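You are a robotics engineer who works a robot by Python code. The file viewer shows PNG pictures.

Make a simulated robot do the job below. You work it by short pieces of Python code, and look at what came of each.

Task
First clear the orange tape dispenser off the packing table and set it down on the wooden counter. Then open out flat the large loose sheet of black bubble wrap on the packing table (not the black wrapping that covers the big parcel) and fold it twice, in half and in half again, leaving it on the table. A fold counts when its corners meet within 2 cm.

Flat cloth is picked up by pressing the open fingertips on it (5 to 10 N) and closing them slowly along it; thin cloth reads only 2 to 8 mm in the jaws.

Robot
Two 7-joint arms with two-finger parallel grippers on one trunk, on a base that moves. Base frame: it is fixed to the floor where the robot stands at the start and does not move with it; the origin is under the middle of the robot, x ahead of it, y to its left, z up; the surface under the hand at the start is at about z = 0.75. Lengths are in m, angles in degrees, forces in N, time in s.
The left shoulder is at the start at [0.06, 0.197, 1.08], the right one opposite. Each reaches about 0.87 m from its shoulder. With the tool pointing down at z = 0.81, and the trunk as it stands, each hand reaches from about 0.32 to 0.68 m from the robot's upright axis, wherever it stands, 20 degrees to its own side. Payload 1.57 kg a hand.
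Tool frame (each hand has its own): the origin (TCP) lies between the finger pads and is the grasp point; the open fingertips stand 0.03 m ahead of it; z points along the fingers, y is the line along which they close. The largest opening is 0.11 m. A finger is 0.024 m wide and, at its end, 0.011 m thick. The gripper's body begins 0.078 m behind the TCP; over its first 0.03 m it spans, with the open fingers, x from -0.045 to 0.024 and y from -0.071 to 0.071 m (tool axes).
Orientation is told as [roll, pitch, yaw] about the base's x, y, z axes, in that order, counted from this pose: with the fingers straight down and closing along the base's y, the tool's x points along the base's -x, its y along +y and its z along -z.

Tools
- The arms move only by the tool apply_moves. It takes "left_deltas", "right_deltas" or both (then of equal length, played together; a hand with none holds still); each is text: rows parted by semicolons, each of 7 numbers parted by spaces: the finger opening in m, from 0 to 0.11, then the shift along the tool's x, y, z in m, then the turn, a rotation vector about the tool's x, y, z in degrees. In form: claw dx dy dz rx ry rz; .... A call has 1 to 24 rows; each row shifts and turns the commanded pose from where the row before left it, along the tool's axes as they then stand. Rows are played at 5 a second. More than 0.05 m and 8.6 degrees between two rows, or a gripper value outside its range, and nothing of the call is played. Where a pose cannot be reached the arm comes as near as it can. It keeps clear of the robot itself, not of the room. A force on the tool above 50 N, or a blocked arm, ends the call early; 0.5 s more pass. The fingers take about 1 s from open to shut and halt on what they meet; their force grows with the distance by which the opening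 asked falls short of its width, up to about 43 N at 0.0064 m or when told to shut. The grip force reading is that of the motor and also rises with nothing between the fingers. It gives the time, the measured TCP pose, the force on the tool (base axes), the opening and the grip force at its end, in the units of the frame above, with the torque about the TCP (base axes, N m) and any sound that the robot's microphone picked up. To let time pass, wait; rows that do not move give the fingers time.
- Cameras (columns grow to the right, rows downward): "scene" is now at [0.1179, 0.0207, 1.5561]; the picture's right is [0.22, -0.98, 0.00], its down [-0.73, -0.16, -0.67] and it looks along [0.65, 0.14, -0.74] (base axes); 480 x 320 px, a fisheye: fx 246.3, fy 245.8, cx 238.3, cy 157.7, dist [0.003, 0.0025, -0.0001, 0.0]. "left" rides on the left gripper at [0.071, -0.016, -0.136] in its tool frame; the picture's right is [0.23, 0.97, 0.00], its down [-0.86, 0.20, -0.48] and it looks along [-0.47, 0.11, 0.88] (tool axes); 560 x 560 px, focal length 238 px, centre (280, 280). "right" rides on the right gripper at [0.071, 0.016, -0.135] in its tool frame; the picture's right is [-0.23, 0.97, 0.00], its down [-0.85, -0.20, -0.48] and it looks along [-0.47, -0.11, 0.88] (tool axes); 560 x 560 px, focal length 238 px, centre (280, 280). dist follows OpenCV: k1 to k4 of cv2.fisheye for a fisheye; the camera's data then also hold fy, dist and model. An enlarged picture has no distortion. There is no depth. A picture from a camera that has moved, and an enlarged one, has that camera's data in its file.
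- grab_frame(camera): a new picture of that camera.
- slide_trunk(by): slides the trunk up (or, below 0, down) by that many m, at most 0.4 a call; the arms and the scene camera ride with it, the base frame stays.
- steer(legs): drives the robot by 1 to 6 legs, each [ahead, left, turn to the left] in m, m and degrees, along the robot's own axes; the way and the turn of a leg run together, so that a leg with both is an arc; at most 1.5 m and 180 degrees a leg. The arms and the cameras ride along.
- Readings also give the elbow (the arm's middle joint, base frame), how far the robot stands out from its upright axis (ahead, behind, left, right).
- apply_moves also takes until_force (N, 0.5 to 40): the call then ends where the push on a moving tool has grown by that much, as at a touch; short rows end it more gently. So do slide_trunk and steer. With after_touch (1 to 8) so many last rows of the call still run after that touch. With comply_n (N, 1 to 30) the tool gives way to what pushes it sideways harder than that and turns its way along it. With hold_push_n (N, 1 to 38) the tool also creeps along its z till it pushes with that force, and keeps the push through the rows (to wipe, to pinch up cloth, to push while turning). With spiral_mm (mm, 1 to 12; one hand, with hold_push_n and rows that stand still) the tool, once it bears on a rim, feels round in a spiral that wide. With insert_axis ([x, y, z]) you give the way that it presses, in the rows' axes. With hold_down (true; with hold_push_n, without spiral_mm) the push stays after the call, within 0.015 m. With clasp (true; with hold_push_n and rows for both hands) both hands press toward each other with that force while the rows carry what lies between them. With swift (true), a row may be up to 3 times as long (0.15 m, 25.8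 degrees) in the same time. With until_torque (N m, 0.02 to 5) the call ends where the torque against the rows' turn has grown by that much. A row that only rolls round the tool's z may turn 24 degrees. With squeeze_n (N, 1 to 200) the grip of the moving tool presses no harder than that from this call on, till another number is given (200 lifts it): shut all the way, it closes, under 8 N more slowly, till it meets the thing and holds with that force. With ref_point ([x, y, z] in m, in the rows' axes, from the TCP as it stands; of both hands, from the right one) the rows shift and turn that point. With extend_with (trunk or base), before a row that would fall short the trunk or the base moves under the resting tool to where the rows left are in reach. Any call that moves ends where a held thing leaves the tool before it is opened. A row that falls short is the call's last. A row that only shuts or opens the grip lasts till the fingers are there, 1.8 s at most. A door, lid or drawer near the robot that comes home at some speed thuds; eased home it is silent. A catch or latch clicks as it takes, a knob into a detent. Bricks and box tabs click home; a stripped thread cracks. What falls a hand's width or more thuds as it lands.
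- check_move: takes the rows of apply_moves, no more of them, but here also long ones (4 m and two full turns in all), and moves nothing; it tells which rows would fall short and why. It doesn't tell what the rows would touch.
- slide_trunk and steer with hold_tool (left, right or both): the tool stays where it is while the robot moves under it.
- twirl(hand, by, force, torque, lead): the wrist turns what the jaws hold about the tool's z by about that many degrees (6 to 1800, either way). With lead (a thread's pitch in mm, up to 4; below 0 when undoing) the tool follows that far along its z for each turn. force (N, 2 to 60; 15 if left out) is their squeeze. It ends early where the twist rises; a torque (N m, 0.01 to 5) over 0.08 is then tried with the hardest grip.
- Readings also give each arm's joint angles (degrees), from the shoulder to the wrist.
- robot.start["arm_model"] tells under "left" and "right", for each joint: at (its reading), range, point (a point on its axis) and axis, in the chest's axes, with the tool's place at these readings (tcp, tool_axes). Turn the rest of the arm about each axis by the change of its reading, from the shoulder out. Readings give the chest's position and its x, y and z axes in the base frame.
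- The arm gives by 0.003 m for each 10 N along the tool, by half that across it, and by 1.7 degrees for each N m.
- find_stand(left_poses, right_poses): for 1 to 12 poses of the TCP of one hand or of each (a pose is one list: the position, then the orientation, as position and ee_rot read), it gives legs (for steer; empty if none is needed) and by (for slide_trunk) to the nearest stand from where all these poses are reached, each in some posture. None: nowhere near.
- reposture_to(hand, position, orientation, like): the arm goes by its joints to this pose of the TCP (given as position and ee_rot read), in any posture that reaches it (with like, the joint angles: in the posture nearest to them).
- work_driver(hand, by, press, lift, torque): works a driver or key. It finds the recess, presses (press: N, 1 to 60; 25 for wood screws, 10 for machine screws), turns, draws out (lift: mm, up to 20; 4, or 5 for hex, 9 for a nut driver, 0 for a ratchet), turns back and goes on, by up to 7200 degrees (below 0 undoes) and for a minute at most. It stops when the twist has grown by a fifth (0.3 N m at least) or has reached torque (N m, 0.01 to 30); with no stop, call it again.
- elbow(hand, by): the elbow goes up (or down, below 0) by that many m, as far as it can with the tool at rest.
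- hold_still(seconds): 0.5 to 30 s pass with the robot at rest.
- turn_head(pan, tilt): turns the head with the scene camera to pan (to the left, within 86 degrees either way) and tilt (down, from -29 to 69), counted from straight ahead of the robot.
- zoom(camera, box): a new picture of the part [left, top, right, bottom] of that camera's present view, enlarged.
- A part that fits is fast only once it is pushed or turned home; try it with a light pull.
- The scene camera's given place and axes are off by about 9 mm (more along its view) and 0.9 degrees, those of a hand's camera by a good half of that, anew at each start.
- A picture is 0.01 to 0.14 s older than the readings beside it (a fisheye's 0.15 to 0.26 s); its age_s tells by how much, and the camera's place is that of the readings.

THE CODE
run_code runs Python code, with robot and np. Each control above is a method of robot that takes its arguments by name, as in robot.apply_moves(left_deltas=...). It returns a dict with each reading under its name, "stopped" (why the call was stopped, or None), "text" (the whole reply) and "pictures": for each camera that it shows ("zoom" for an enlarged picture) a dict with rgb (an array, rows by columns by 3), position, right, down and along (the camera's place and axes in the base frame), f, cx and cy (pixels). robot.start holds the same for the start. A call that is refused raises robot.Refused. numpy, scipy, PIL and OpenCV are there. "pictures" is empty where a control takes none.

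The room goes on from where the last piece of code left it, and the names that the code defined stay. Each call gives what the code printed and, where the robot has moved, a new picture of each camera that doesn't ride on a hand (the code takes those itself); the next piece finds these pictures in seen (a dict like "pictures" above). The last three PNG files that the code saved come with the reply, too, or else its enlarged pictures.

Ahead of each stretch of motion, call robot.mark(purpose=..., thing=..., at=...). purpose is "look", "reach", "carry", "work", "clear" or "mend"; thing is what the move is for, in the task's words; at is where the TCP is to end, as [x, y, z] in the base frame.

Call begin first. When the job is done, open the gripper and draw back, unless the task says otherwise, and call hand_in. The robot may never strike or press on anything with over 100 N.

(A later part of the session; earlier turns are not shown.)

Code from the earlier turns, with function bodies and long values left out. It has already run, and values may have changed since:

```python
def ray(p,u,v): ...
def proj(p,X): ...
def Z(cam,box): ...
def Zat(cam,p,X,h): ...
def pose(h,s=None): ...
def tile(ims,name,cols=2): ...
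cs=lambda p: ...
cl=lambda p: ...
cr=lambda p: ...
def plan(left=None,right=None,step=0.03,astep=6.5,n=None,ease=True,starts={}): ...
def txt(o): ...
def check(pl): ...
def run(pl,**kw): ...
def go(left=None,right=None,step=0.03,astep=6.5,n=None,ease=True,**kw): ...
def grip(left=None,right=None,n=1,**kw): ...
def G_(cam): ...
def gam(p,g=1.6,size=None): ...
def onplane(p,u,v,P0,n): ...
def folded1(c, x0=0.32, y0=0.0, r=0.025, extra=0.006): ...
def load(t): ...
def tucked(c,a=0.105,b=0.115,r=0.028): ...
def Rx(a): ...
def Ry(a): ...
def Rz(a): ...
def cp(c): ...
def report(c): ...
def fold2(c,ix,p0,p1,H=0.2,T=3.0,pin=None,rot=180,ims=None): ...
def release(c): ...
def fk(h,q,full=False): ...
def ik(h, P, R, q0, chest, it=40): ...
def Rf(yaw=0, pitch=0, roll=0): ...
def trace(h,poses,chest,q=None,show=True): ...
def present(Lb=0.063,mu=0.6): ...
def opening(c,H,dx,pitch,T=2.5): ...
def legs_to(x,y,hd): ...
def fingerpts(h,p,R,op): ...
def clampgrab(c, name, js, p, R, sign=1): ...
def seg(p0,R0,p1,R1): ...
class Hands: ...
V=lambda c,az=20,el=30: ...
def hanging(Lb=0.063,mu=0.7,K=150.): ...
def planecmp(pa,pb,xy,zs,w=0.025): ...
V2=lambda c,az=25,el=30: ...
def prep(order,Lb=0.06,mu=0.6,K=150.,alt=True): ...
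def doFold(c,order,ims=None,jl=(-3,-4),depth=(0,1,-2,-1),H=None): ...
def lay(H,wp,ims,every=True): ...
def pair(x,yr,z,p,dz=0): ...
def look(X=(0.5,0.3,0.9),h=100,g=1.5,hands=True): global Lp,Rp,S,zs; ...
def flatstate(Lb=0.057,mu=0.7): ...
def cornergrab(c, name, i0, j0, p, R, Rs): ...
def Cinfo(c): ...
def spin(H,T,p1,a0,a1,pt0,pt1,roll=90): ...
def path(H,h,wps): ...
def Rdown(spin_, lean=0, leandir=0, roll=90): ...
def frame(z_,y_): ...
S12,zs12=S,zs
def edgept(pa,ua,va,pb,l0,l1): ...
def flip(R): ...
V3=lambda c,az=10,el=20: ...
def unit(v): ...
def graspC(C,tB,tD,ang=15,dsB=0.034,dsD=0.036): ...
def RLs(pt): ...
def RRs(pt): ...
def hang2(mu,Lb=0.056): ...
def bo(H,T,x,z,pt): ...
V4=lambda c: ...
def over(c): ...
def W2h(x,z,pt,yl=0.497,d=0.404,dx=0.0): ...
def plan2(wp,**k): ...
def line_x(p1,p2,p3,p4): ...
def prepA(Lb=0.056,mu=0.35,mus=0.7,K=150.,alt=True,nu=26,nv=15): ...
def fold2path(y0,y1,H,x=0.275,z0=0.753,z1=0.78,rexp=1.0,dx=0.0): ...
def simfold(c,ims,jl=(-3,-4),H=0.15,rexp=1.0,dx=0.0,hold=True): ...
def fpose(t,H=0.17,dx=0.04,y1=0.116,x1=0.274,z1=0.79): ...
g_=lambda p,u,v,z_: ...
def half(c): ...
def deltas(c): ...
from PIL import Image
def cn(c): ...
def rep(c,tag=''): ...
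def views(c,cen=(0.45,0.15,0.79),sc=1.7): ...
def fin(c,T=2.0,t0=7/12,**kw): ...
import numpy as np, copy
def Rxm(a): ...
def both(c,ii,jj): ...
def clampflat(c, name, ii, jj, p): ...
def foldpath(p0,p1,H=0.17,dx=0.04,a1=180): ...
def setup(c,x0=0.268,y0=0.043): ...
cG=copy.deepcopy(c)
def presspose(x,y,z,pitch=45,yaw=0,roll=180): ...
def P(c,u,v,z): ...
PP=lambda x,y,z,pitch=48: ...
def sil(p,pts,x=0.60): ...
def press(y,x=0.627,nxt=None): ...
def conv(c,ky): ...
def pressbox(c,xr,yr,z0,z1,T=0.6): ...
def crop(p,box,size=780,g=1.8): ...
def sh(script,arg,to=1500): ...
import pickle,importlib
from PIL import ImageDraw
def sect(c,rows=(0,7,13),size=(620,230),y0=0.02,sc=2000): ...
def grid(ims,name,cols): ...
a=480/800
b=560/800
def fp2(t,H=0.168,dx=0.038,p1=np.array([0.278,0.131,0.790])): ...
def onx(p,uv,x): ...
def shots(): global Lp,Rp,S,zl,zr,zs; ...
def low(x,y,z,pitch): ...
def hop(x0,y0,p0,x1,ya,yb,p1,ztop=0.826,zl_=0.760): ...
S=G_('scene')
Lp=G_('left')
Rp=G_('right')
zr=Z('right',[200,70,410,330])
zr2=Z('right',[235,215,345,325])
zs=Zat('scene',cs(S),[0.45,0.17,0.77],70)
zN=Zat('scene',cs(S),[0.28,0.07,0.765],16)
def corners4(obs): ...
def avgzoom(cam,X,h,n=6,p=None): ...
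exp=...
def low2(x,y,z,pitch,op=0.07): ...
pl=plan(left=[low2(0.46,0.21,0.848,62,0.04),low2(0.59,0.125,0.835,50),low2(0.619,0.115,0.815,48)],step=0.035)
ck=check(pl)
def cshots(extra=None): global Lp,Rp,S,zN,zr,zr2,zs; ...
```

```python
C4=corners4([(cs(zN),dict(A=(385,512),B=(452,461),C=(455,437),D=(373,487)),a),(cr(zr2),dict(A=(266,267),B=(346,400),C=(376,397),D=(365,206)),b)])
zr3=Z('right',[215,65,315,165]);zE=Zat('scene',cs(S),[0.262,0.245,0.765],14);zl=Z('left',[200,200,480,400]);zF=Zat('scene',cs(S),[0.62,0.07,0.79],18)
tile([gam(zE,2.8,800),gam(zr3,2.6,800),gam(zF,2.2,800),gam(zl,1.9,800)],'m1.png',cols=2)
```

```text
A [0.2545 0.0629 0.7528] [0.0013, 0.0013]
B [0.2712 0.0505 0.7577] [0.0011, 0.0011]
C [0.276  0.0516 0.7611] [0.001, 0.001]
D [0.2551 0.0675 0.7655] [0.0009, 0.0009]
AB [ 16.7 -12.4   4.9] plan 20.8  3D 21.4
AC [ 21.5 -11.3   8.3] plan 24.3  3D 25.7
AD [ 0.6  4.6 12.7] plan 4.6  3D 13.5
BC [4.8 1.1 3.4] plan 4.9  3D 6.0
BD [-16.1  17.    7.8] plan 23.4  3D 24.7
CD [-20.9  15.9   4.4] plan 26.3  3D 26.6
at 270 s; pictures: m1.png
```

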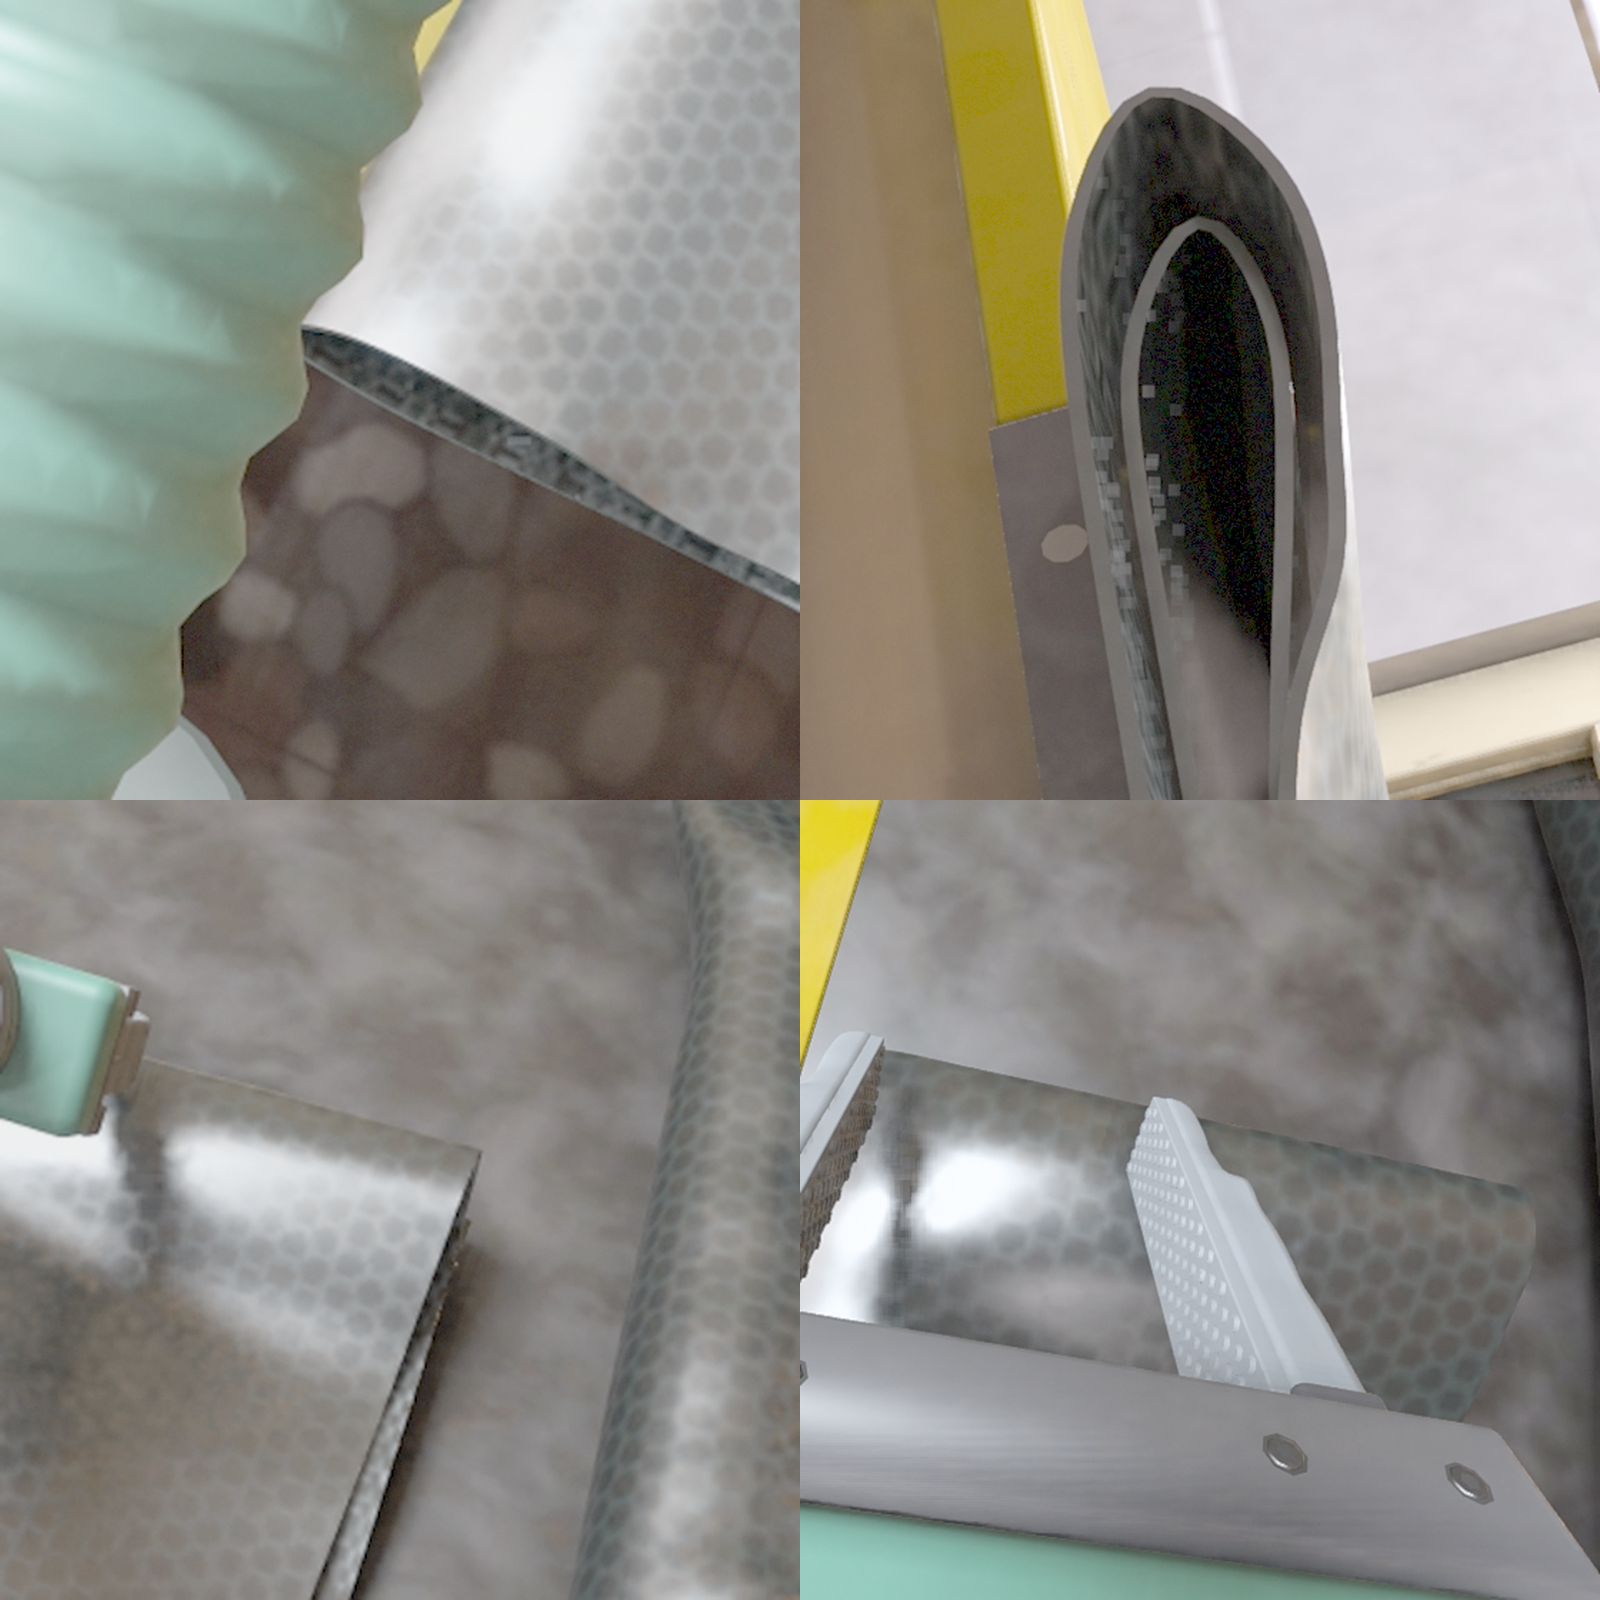

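```python
X=cG.X[cG.I[:,7]];print('model uncreased: depth',X[:,0].max()-0.268,'top',X[:,2].max()-0.75, 'W',cG.W)
tile([gam(zs12,1.6,1000)],'m1.png',cols=1)
zr4=Z('right',[295,290,335,330]);zF=avgzoom('scene',[0.63,0.055,0.78],8)
tile([gam(zr4,2.6,700),gam(zF,2.6,700)],'m2.png',cols=2)
```

```text
model uncreased: depth 0.37932611512780157 top 0.048835273156061065 W 0.79
at 270 s; pictures: m1.png, m2.png
```

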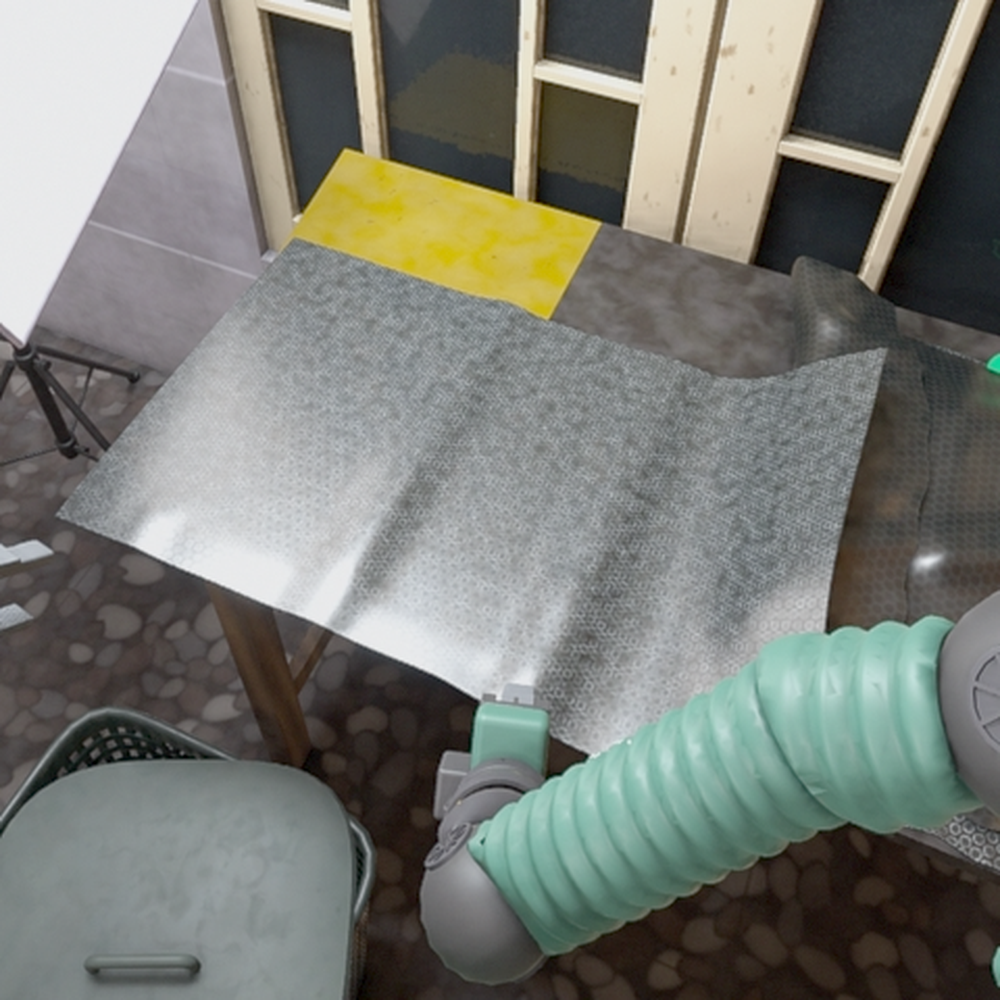

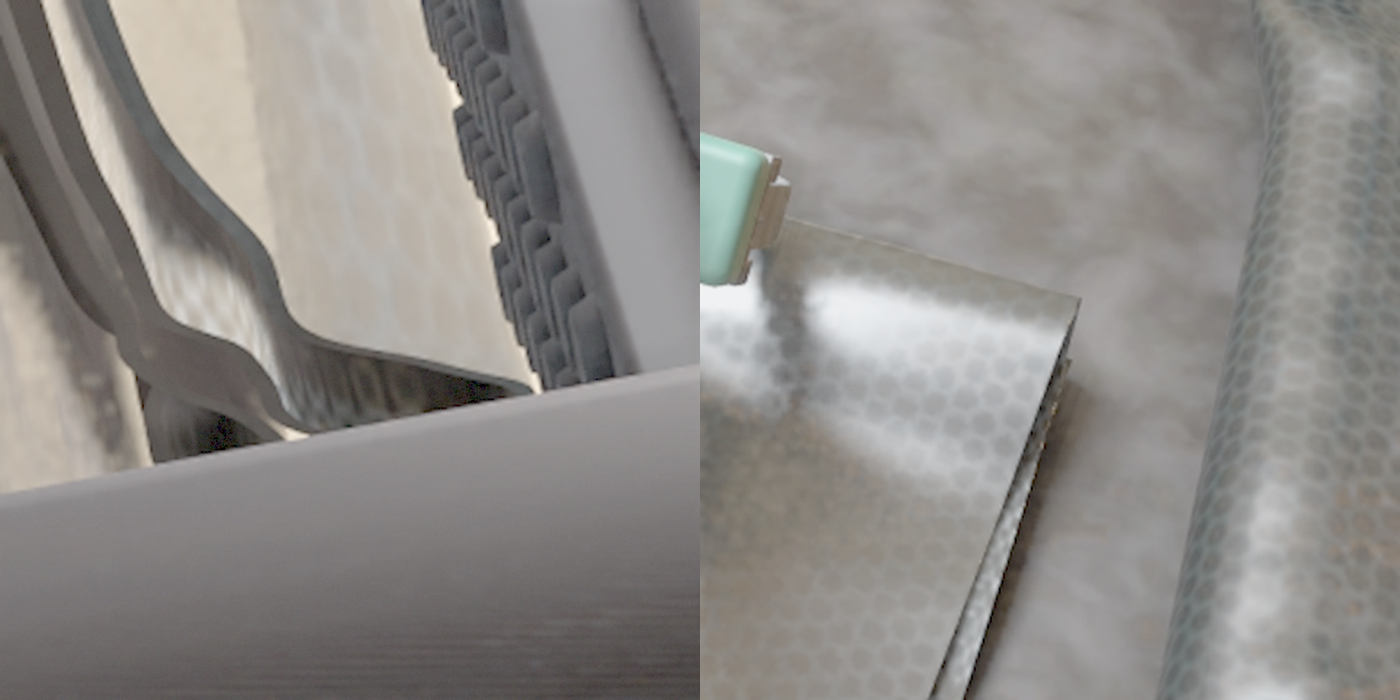

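```python
zl5=Z('left',[410,265,490,345]);zK=Z('left',[190,215,300,325])
tile([gam(zl5,2.6,700),gam(zF,2.6,700)],'m2.png',cols=2)
s7=480/700;h7=560/700
o,d=ray(cs(zF),380*s7,298*s7)
for z in (0.78,0.79,0.80,0.81):
    X=o+d*(z-o[2])/d[2];print(np.round(X,4),np.round(proj(cl(zl5),X)/h7),np.round(proj(cr(zr4),X)/h7))
o,d=ray(cs(zF),371*s7,360*s7)
for z in (0.752,0.76,0.77):
    X=o+d*(z-o[2])/d[2];print('static',np.round(X,4),np.round(proj(cl(zl5),X)/h7),np.round(proj(cr(zr4),X)/h7))
for uv in [(535,392),(300,335),(262,250),(300,430),(240,350),(160,320),(285,440),(200,400),(150,400),(153,462)]:
    o,d=ray(cr(zr4),uv[0]*h7,uv[1]*h7);print(uv,[np.round(o+d*(y-o[1])/d[1],3) for y in (0.047,0.051)])
```

```text
[0.6588 0.0508 0.78  ] [244. 185.] [354. 468.]
[0.6508 0.0505 0.79  ] [321. 240.] [426. 449.]
[0.6427 0.0502 0.8   ] [407. 302.] [500. 430.]
[0.6347 0.0499 0.81  ] [503. 371.] [576. 410.]
static [0.6499 0.0477 0.752 ] [ 85. 303.] [156. 521.]
static [0.6438 0.0475 0.76  ] [134. 345.] [211. 506.]
static [0.6361 0.0472 0.77  ] [200. 401.] [283. 488.]
(535, 392) [array([0.587, 0.047, 0.803]), array([0.617, 0.051, 0.804])]
(300, 335) [array([0.509, 0.047, 0.776]), array([0.534, 0.051, 0.776])]
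(262, 250) [array([0.455, 0.047, 0.775]), array([0.478, 0.051, 0.775])]
(300, 430) [array([0.581, 0.047, 0.774]), array([0.611, 0.051, 0.774])]
(240, 350) [array([0.511, 0.047, 0.77 ]), array([0.537, 0.051, 0.77 ])]
(160, 320) [array([0.483, 0.047, 0.763]), array([0.507, 0.051, 0.762])]
(285, 440) [array([0.588, 0.047, 0.772]), array([0.618, 0.051, 0.772])]
(200, 400) [array([0.541, 0.047, 0.764]), array([0.569, 0.051, 0.763])]
(150, 400) [array([0.534, 0.047, 0.759]), array([0.561, 0.051, 0.758])]
(153, 462) [array([0.585, 0.047, 0.756]), array([0.615, 0.051, 0.755])]
at 270 s; pictures: m2.png
```

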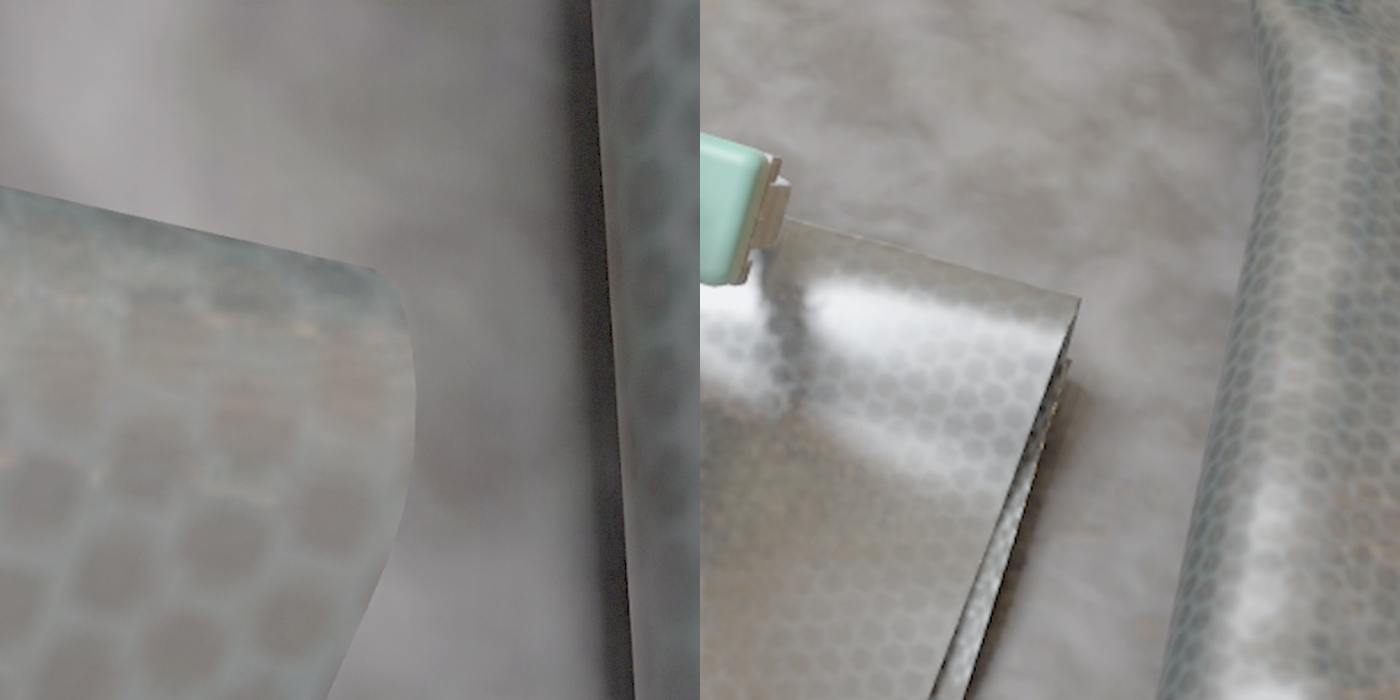

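```python
ps=[Z('right',[226,70,306,150]) for i in range(6)]
zq=dict(ps[0]);zq['rgb']=np.mean([p['rgb'] for p in ps],0).astype(np.uint8)
im=gam(zq,2.4).crop((110,20,440,350)).resize((1320,1320),Image.BICUBIC);im.save('m1.png')
```

```text
at 270 s; pictures: m1.png
```

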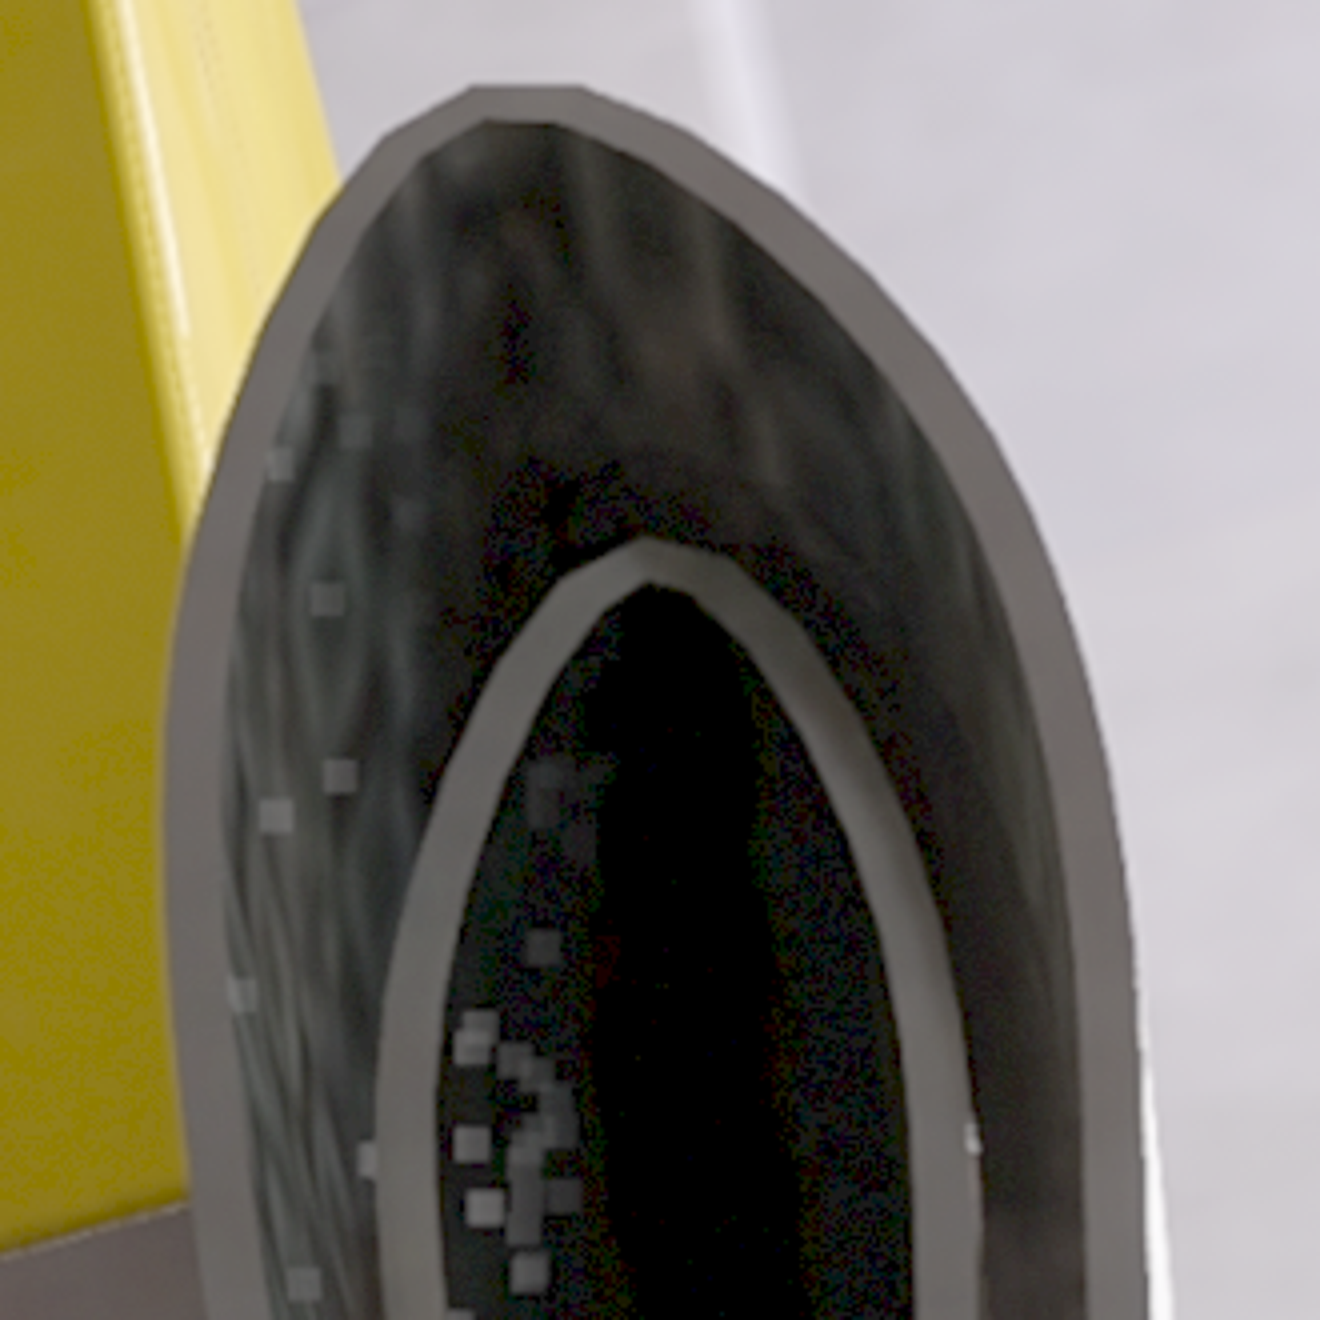

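```python
def met(pts,x):
    o_=[]
    for u,v in pts:
        o,d=ray(cr(zq),110+u/4,20+v/4);o_.append(o+d*(x-o[0])/d[0])
    return np.array(o_)
O=met([(165,720),(192,545),(228,430),(268,325),(320,220),(385,138),(475,87),(585,88),(690,130),(785,190),(865,265),(935,350),(992,440),(1035,530),(1075,640)],0.2625)
N_=met([(405,905),(445,780),(495,665),(560,580),(648,535),(730,558),(800,622),(862,720),(910,830),(945,940)],0.276)
for M in (O,N_):
    d=np.diff(M[:,1:],axis=0);print(np.round(np.linalg.norm(d,axis=1)*1e3,1),np.round(np.degrees(np.unwrap(np.arctan2(d[:,1],d[:,0])))))
print(np.round(O[:,1:],4).tolist(),np.round(N_[:,1:],4).tolist())
```

```text
[9.1 6.  5.6 5.7 4.7 4.2 4.7 5.5 5.8 5.9 5.9 5.8 5.4 6.2] [ 14.  22.  25.  30.  43.  72. 114. 137. 147. 155. 161. 166. 171. 175.]
[6.7 6.3 5.  4.1 4.1 5.2 6.6 6.8 6.4] [ 23.  28.  43.  75. 130. 154. 165. 172. 176.]
[[0.2518, 0.7542], [0.2606, 0.7565], [0.2662, 0.7587], [0.2713, 0.7611], [0.2762, 0.7639], [0.2796, 0.7671], [0.2809, 0.7711], [0.279, 0.7755], [0.2749, 0.7792], [0.2701, 0.7824], [0.2648, 0.7849], [0.2592, 0.7868], [0.2536, 0.7882], [0.2483, 0.789], [0.2421, 0.7896]] [[0.2569, 0.7612], [0.2631, 0.7638], [0.2687, 0.7668], [0.2724, 0.7702], [0.2734, 0.7742], [0.2708, 0.7773], [0.2661, 0.7796], [0.2597, 0.7813], [0.253, 0.7823], [0.2466, 0.7827]]
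at 270 s; pictures: none, as the robot has not moved
```

```python
s=open('cl2.py').read()
s=s.replace("s.kc=s.k*0.12","s.kc=s.k*0.25")
s=s.replace("        V+=F/s.mi[:,None]*dt;","""        for f in s.fing:
            f['c']=f['c']+f['v']*dt
            if not len(f['ti']): continue
            tv=s.T[f['ti']];Pq=np.einsum('sk,tkj->tsj',BARY,X[tv]);q=Pq-f['c'];dq=np.sqrt((q*q).sum(2));j=dq.argmin(1);r_=np.arange(len(j));d=dq[r_,j]
            a=np.where(d<f['r'])[0];tt=np.zeros_like(f['tt'])
            if len(a):
                b=BARY[j[a]];n=q[a,j[a]]/d[a,None];kc=s.kc*1.2/max(1,len(a)/1.5);vr=np.einsum('ij,ijk->ik',b,V[tv[a]])-f['v'];vn=dot(vr,n)
                fn=np.maximum(kc*(f['r']-d[a]-2*dt*vn),0);ii=f['ti'][a];t=f['tt'][ii]+vr*dt;t-=dot(t,n)[:,None]*n
                t*=np.minimum(1,s.muf*fn/(kc*np.sqrt(dot(t,t))+1e-15))[:,None];tt[ii]=t;fo=fn[:,None]*n-kc*t;f['F']=fo.sum(0)
                np.add.at(F,tv[a].ravel(),(b[:,:,None]*fo[:,None,:]).reshape(-1,3))
            else: f['F']=np.zeros(3)
            f['tt']=tt
        V+=F/s.mi[:,None]*dt;""")
s=s.replace("s.box={}\n","s.box={};s.fing=[];s.muf=1.0\n")
s=s.replace("class Cloth:","BARY=np.array([(i/6,j/6,1-i/6-j/6) for i in range(7) for j in range(7-i)])\nclass Cloth:")
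s=s.replace("            s.broad()\n","""            if 'F' in paths:
                cs_=paths['F']((i+1)/n);C=s.X[s.T].mean(1)
                for f,cc in zip(s.fing,cs_):
                    f['v']=(cc-f['c'])/(nb*s.dt);f['ti']=np.where(np.linalg.norm(C-f['c'],axis=1)<s.cell*0.8+f['r']+0.002)[0]
            else:
                for f in s.fing: f['v']=f['v']*0
            s.broad()
""")
s=s.replace("                p,R=f((i+1)/n)\n","                if k=='F': continue\n                p,R=f((i+1)/n)\n")
open('cl3.py','w').write(s)
src='''
import numpy as np, copy, pickle, sys
from cl3 import Cloth
from h2 import *
from h3 import rs,hold
X0,Y0=0.267,0.061
def fset(c,ctr): c.fing=[dict(c=np.array(p,float),v=np.zeros(3),r=0.008,ti=np.zeros(0,int),tt=np.zeros((len(c.T),3)),F=np.zeros(3)) for p in ctr]
def fgo(c,d,T,**kw):
    c0=[f['c'].copy() for f in c.fing];d=np.array(d,float);c.run(T,F=lambda s:[p+d*s for p in c0],**kw)
def fpress(c,p0,p1,dys,T=0.35,lift=True):
    p0=np.array(p0,float);p1=np.array(p1,float);u=(p0-p1)/(p0-p1)[2];st=p0+u*0.012
    fset(c,[st+[0,dy,0.006] for dy in dys]);fgo(c,p1-st,T);fgo(c,[0,0,0],0.06)
    if lift: flift(c)
def flift(c): fgo(c,[-0.003,0,0.05],0.2);c.fing=[]
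def rec(c):
    j=c.nv//2;I=c.I;return ' recess %.0f delta %.0f'%((c.X[I[0,j],0]-c.X[I[-1,j],0])*1e3,(c.X[I[-1,j],1]-c.X[I[0,j],1])*1e3)
def hing(c):
    out=[]
    for j in (0,c.nv//4,c.nv//2-1,c.nv//2,3*c.nv//4,c.nv-1):
        o=[]
        for i in (c.nu//2,c.nu//2+1):
            k=np.where((c.H[:,0]==c.I[i,j])&(c.H[:,1]==c.I[i,j+1]))[0][0];o.append('%.0f(%.0f)'%(abs(np.degrees(c.th[k])),abs(np.degrees(c.th0[k]))))
        out.append('/'.join(o))
    return ' | '+' '.join(out)
def mk(nu=33,nv=20,alt=True,K=150.,mu=0.35,thy=80,h=0.0045,Lb=0.056,mut=None):
    c=Cloth(nu=nu,nv=nv,W=0.775,L=0.461,Lb=Lb,K=K,mu=mut or mu,mus=mu,alt=alt,h=h);c.table=False
    # teardrop start
    l=c.cell;n=nu//2;ang=np.zeros(nu);k=np.arange(nu)-(nu-1)/2
    prof={-5:5,-4:14,-3:18,-2:10,-1:-35,0:-95,1:-150,2:-174}
    ang=np.radians([prof.get(int(kk),0 if kk<0 else -180) for kk in k])
    xz=np.vstack([[0,0],np.cumsum(np.c_[np.cos(ang),np.sin(ang)]*l,0)]);xz[:,1]+=0.752-xz[-1,1];xz[:,0]+=X0
    xz[:n-3,1]+=np.linspace(1,0,n-3)*(0.752+h-xz[0,1]);xz[:n-3,1]=np.maximum(xz[:n-3,1],0.752+h)
    c.X=np.c_[np.repeat(xz[:,0],nv+1),Y0+c.UV[:,1],np.repeat(xz[:,1],nv+1)]
    qR=clampflat(c,'R',[0,1],[0,1],[X0,Y0,0.7545]);qL=clampflat(c,'L',[0,1],[nv-1,nv],[X0,Y0,0.7545])
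    c.run(0.6,R=lambda t:(qR,np.eye(3)),L=lambda t:(qL,np.eye(3)));del c.grips['L']
    c.thy=c.hw*np.radians(thy)/c.cell;c.run(0.2);return c
def crease1(c):
    fpress(c,(0.617,0.135,0.802),(0.632,0.135,0.761),(-0.04,0.04))
    fpress(c,(0.627,0.295,0.788),(0.638,0.295,0.756),(-0.04,0.04))
    fpress(c,(0.624,0.456,0.800),(0.629,0.456,0.757),(-0.04,0.04));c.run(0.3)
def fold2(c,T=1.8):
    ix=both(c,[0,1],[c.nv-3,c.nv-2]);qL=hold(c,'L',ix)
    p1=np.array([qL[0],Y0+(Y0+0.461-qL[1]),0.7645]);c.run(T,L=foldpath(qL,p1));c.run(0.1)
    I=c.I;c.grips={};hold(c,'R',[I[i,j] for i in (0,1,-1,-2) for j in (0,-1)]);c.run(0.3)
def crease2(c):
    ya=c.X[c.I[c.nu//2+2],1].max()
    for x,y0,y1 in ((0.632,ya-0.026,ya-0.007),(0.555,0.245,0.262),(0.475,0.245,0.262),(0.397,0.248,0.262),(0.325,0.251,0.263)):
        fpress(c,(x,y0,0.815),(x+0.003,y1,0.7635),(-0.007,0.007))
'''
open('h4.py','w').write(src)
exp='''
from h4 import *
from multiprocessing import Pool
def job(kw):
    log=[str(kw)];c=mk(**kw);L=lambda t:log.append(rs(c,t)+rec(c)+hing(c));S=[]
    L('tube');crease1(c);L('creased');S.append(copy.deepcopy(c))
    fold2(c);L('held');crease2(c);L('pressed');c.grips={};c.run(0.6);L('free');S.append(copy.deepcopy(c))
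    yr=c.X[c.I[c.nu//2+1,0],1];fpress(c,(0.621,yr+0.068,0.808),(0.631,yr+0.068,0.763),(-0.04,0.04),lift=False);L('far pressed');flift(c);c.run(0.4);L('far lifted');S.append(c)
    return log,S
if __name__=='__main__':
    jobs=eval(sys.argv[1])
    with Pool(2) as P: R=P.map(job,jobs,1)
    pickle.dump(R,open('res4.pkl','wb'))
    for l,_ in R: print('\\n'.join(l))
'''
open('e7.py','w').write(exp)
sh('e7.py',"[dict(),dict(alt=False)]")
```

```text
{}
tube: A [0.267 0.061] B(-0,0,4) C(0,461,4) D(0,461,-0) CD(-0,-0) far(-0,459,0) max3d 461 max2d 461 top 0.052 recess -0 delta -0 | 50(0)/54(0) 48(0)/57(0) 48(0)/57(0) 48(0)/57(0) 48(0)/57(0) 50(0)/54(0)
creased: A [0.267 0.061] B(-0,0,4) C(6,461,4) D(7,461,-0) CD(-1,-0) far(0,460,-7) max3d 461 max2d 461 top 0.049 recess -0 delta 0 | 78(47)/59(30) 69(40)/61(11) 57(14)/66(13) 53(13)/66(13) 42(0)/78(27) 28(0)/98(89)
held: A [0.267 0.061] B(-0,0,4) C(4,-0,9) D(10,-1,14) CD(-5,1) far(-47,9,91) max3d 17 max2d 10 top 0.134 recess 12 delta 6 | 87(47)/72(30) 90(40)/56(11) 166(86)/3(13) 133(90)/2(13) 58(40)/54(27) 26(0)/108(89)
pressed: A [0.267 0.061] B(-0,0,4) C(4,-0,9) D(10,-1,14) CD(-5,1) far(-51,16,88) max3d 17 max2d 10 top 0.130 recess 13 delta 4 | 95(47)/63(30) 91(40)/48(11) 158(86)/8(13) 170(91)/12(13) 59(40)/53(27) 20(0)/105(89)
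free: A [0.256 0.065] B(33,-18,4) C(28,-16,9) D(-6,24,13) CD(34,-39) far(-42,5,71) max3d 58 max2d 58 top 0.099 recess 23 delta 20 | 103(47)/28(30) 123(47)/21(11) 170(90)/2(13) 127(91)/1(13) 66(40)/53(27) 30(0)/87(89)
far pressed: A [0.256 0.065] B(26,-11,4) C(20,-4,9) D(-8,14,13) CD(28,-18) far(-17,-0,30) max3d 43 max2d 42 top 0.043 recess 20 delta 10 | 169(90)/1(30) 169(90)/10(11) 169(90)/2(13) 169(91)/2(13) 169(89)/8(27) 99(19)/60(89)
far lifted: A [0.256 0.065] B(31,-17,4) C(30,-18,9) D(-3,14,12) CD(33,-32) far(-30,1,63) max3d 47 max2d 46 top 0.081 recess 22 delta 20 | 128(90)/13(30) 139(90)/16(11) 169(90)/2(13) 137(91)/3(13) 91(89)/43(27) 55(22)/76(89)
{'alt': False}
tube: A [0.267 0.061] B(-0,0,4) C(0,461,4) D(-0,461,-0) CD(0,-0) far(-2,461,6) max3d 461 max2d 461 top 0.053 recess 0 delta 0 | 52(0)/65(0) 54(0)/61(0) 54(0)/61(0) 54(0)/60(0) 55(0)/59(0) 57(0)/57(0)
creased: A [0.267 0.061] B(-0,0,4) C(11,461,4) D(9,462,-0) CD(1,-1) far(1,461,15) max3d 462 max2d 462 top 0.057 recess 1 delta 1 | 83(53)/70(22) 73(44)/63(10) 57(8)/65(15) 56(8)/64(15) 53(0)/58(2) 60(12)/50(0)
held: A [0.267 0.061] B(-0,0,4) C(9,-0,10) D(11,-1,13) CD(-1,1) far(-31,15,80) max3d 17 max2d 11 top 0.135 recess 11 delta 9 | 97(53)/73(22) 85(44)/74(10) 240(165)/57(15) 161(95)/45(15) 67(30)/26(2) 38(12)/32(0)
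pressed: A [0.267 0.061] B(-0,0,4) C(9,-0,10) D(11,-1,13) CD(-1,1) far(-36,17,78) max3d 17 max2d 11 top 0.125 recess 13 delta 5 | 101(53)/66(22) 91(44)/69(10) 230(165)/51(15) 165(97)/40(15) 72(30)/27(2) 43(12)/35(0)
free: A [0.257 0.064] B(29,-16,4) C(39,-20,9) D(-4,25,12) CD(43,-44) far(-22,13,64) max3d 62 max2d 62 top 0.084 recess 21 delta 22 | 119(53)/17(22) 120(49)/32(10) 206(165)/32(15) 169(97)/8(15) 91(30)/32(2) 60(12)/35(0)
far pressed: A [0.257 0.064] B(29,-16,4) C(39,-20,9) D(4,7,13) CD(35,-27) far(-3,13,37) max3d 45 max2d 45 top 0.046 recess 21 delta 20 | 148(69)/0(22) 162(84)/5(10) 207(165)/31(15) 175(97)/11(15) 164(85)/3(2) 97(31)/23(0)
far lifted: A [0.257 0.064] B(29,-16,4) C(39,-20,9) D(-0,16,12) CD(40,-36) far(-14,10,59) max3d 54 max2d 54 top 0.070 recess 21 delta 22 | 132(69)/8(22) 131(84)/25(10) 207(165)/32(15) 170(97)/9(15) 110(85)/24(2) 82(31)/26(0)
  83
at 270 s; pictures: none, as the robot has not moved
```

```python
import cl3,h4
importlib.reload(cl3);importlib.reload(h4)
def sectx(c,cols=(3,),size=(480,220),x0=0.50,sc=2600):
    im=Image.new('RGB',size,(255,255,255));D=ImageDraw.Draw(im)
    Pp=lambda X:[((x[0]-x0)*sc,size[1]-15-(x[2]-0.75)*sc) for x in X]
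    for j,col in zip(cols,((220,0,0),(0,0,220),(0,150,0))):
        pts=Pp(c.X[c.I[:,j]]);D.line(pts,fill=col,width=2)
        for p in pts: D.ellipse([p[0]-3,p[1]-3,p[0]+3,p[1]+3],fill=col)
    for f in c.fing:
        p=Pp([f['c']])[0];r=0.006*sc;D.ellipse([p[0]-r,p[1]-r,p[0]+r,p[1]+r],outline=(0,0,0))
    D.line([(0,size[1]-15),(size[0],size[1]-15)],fill=(150,150,150))
    return im
cT0=h4.mk();c=copy.deepcopy(cT0);ims=[sectx(c,(1,5))]
h4.fset(c,[np.array([0.6126,0.135+dy,0.820]) for dy in (-0.04,0.04)])
for k in range(5):
    h4.fgo(c,np.array([0.0194,0,-0.053])/5,0.1);ims.append(sectx(c,(1,5)));print(c.fing[0]['F'])
h4.flift(c);ims.append(sectx(c,(1,5)));c.run(0.3);ims.append(sectx(c,(1,5)))
grid(ims,'m1.png',4)
```

```text
[0. 0. 0.]
[-0.0532  0.1034 -0.0974]
[ 0.1592  0.1204 -0.1918]
[ 0.3    -0.0907 -0.5858]
[ 1.1694  1.0466 -2.8393]
at 270 s; pictures: m1.png
```

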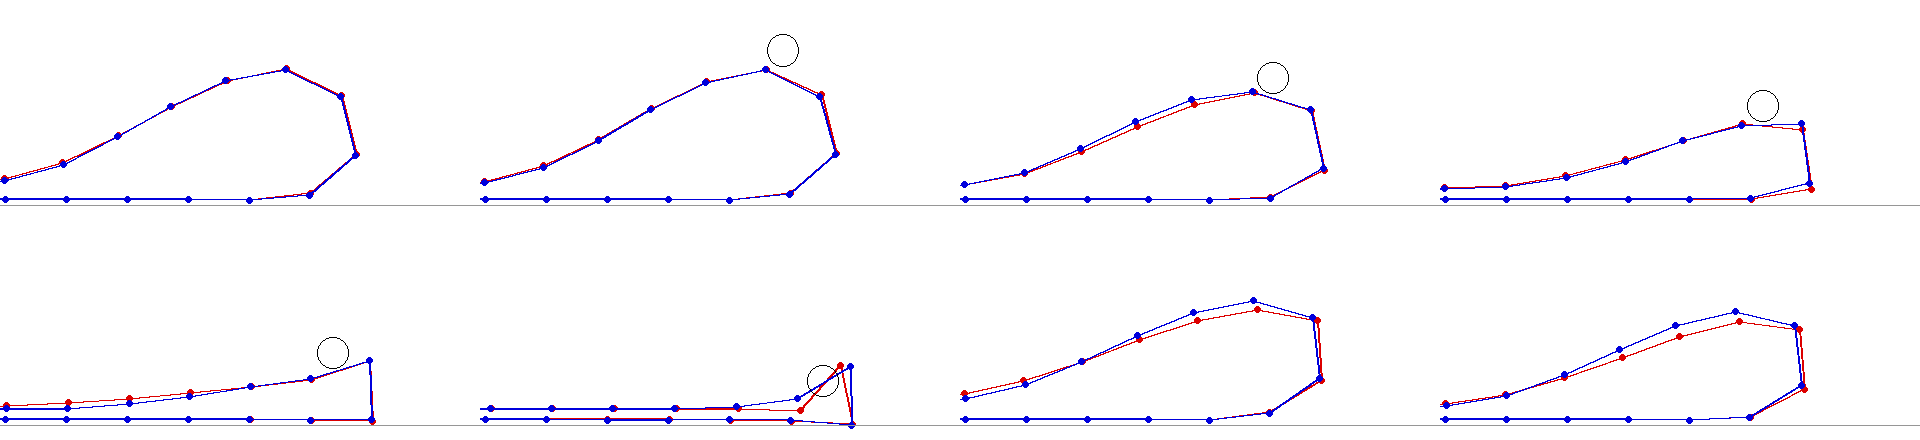

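```python
RR5=Rf(70,0,90)
hd=np.array([np.cos(np.radians(70)),np.sin(np.radians(70)),0]);rt=np.array([hd[1],-hd[0],0])
lc=np.array([0.2665,0.0595,0.7595]);gR5=lc-0.03*hd+0.012*rt
print(gR5)
pl=plan(left=[low2(0.620,0.185,0.812,48,0.09),low2(0.614,0.162,0.812,48,0.11)],right=[(np.array([0.247,0.022,0.7595]),Rf(60,0,90),0.04),(gR5,RR5,0.022)],step=0.015,astep=5)
ck=check(pl)
assert 'every row is in reach' in ck['text']
robot.mark(purpose='mend',thing='black bubble wrap sheet',at=[float(v) for v in gR5])
run(pl)
S=G_('scene');zN=Zat('scene',cs(S),[0.275,0.05,0.765],14);zr2=Z('right',[225,200,345,320])
im=gam(zN,2.0,800);D=ImageDraw.Draw(im)
pr,Rr=pose('right')
for s_ in (-1,1):
    for zz,col in ((0.011,(255,0,0)),(0.022,(0,255,0))):
        u,v=proj(cs(zN),pr+0.03*Rr[:,2]+s_*0.012*Rr[:,0]+[0,0,zz])/a;D.ellipse([u-3,v-3,u+3,v+3],fill=col)
tile([im,gam(zr2,2.2,800)],'m1.png',cols=2)
```

```text
[0.2675 0.0272 0.7595]
6 rows: every row is in reach
t 271.4 stopped None
left [0.6036, 0.1611, 0.8435] [0.1, 41.8, -179.9] F [-0.8, 0.1, 0.1] open 0.1101 grip 0.1 J [-11.1, 59.0, -11.8, 84.4, 137.6, 6.5, 52.6]
right [0.2676, 0.0255, 0.7601] [89.7, -0.1, -20.2] F [-0.2, -0.4, -1.2] open 0.0219 grip 0.1 J [21.2, 95.7, 15.4, 106.6, -86.1, -74.6, 67.0]
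left joints allow a turn about the tool's z of: [80.0, -150.0] | right joints allow a turn about the tool's z of: [100.0, -240.0] | robot x, y, heading: [-0.1219, -0.0105, 0.3]
at 271 s; pictures: scene, m1.png
```

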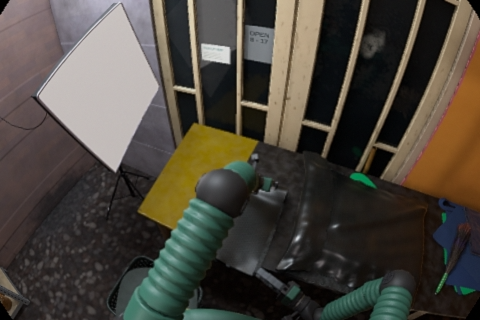

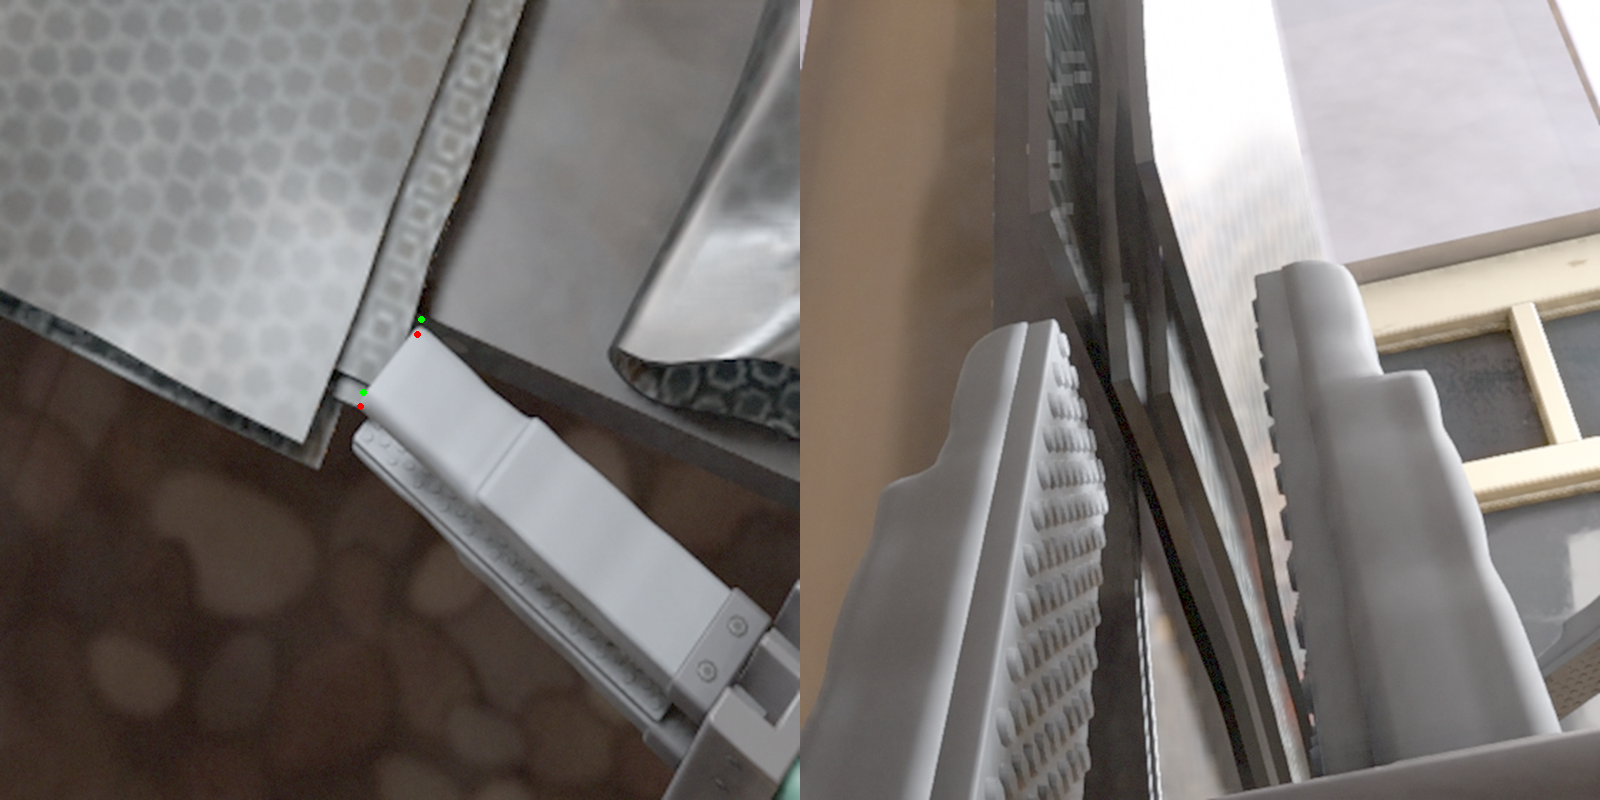

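```python
cN=cs(zN);q=a
print('A',P(cN,319,468,0.7528),'A side',P(cN,338,400,0.7528),'D',P(cN,304,443,0.7655),'D side',P(cN,335,370,0.7655))
print('lower pad corner',P(cN,358,423,0.749),'upper top corners',P(cN,368,388,0.782),P(cN,420,326,0.782))
print('L3 side',P(cN,415,322,0.761),P(cN,440,240,0.761),'L3 near',P(cN,343,372,0.761),'L2 near',P(cN,338,395,0.7577))
print('table edge',P(cN,440,322,0.75))
for k,uv,z in (('A',(238,211),0.7528),('B',(322,380),0.7577),('C',(362,393),0.761),('D',(345,162),0.7655)):
    o,d=ray(cr(zr2),uv[0]*b,uv[1]*b);X=C4[k];t=(X-o)@d;print(k,np.round(o+d*t,4),np.round(X,4))
```

```text
A [0.2542 0.0638 0.7528] A side [0.2719 0.0646 0.7528] D [0.2546 0.0688 0.7655] D side [0.2745 0.0672 0.7655]
lower pad corner [0.2697 0.058  0.749 ] upper top corners [0.2681 0.0571 0.782 ] [0.2876 0.0493 0.782 ]
L3 side [0.2955 0.0515 0.761 ] [0.3184 0.0517 0.761 ] L3 near [0.2763 0.0653 0.761 ] L2 near [0.2715 0.0648 0.7577]
table edge [0.3019 0.0455 0.75  ]
A [0.2548 0.0625 0.7521] [0.2545 0.0629 0.7528]
B [0.2715 0.0501 0.7572] [0.2712 0.0505 0.7577]
C [0.2761 0.0515 0.761 ] [0.276  0.0516 0.7611]
D [0.2551 0.0675 0.7649] [0.2551 0.0675 0.7655]
at 271 s; pictures: none, as the robot has not moved
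```

```python
pr,Rr=pose('right')
go(right=[(pr+[-0.0005,0.0042,-0.0008],RR5,0.016)],n=2,ease=False)
grip(right=0.0,n=1,squeeze_n=28)
def nshots():
    global S,zN,zr2,Lp
    S=G_('scene');pr=pose('right')[0];zN=Zat('scene',cs(S),[pr[0]+0.005,0.06,0.765],14);zr2=Z('right',[215,170,355,310]);Lp=G_('left')
    tile([gam(zN,2.0,660),gam(zr2,2.2,660),gam(Lp,1.6,660)],'m1.png',cols=3)
nshots()
```

```text
t 273.0 stopped None
right [0.2671, 0.03, 0.761] [90.1, 0.4, -20.2] F [0.2, -0.5, -0.1] open 0.0161 grip 0.0 J [20.8, 96.2, 15.9, 106.2, -86.0, -74.7, 67.3]
right joints allow a turn about the tool's z of: [100.0, -240.0] | robot x, y, heading: [-0.1219, -0.0105, 0.3]
t 274.4 stopped None
right [0.2671, 0.0305, 0.7608] [90.1, 0.0, -20.1] F [0.4, 1.1, 0.6] open 0.0042 grip 26.9 J [20.7, 96.3, 15.9, 106.1, -85.9, -74.7, 67.0]
right joints allow a turn about the tool's z of: [100.0, -240.0] | robot x, y, heading: [-0.1219, -0.0105, 0.3]
at 274 s; pictures: scene, m1.png
```

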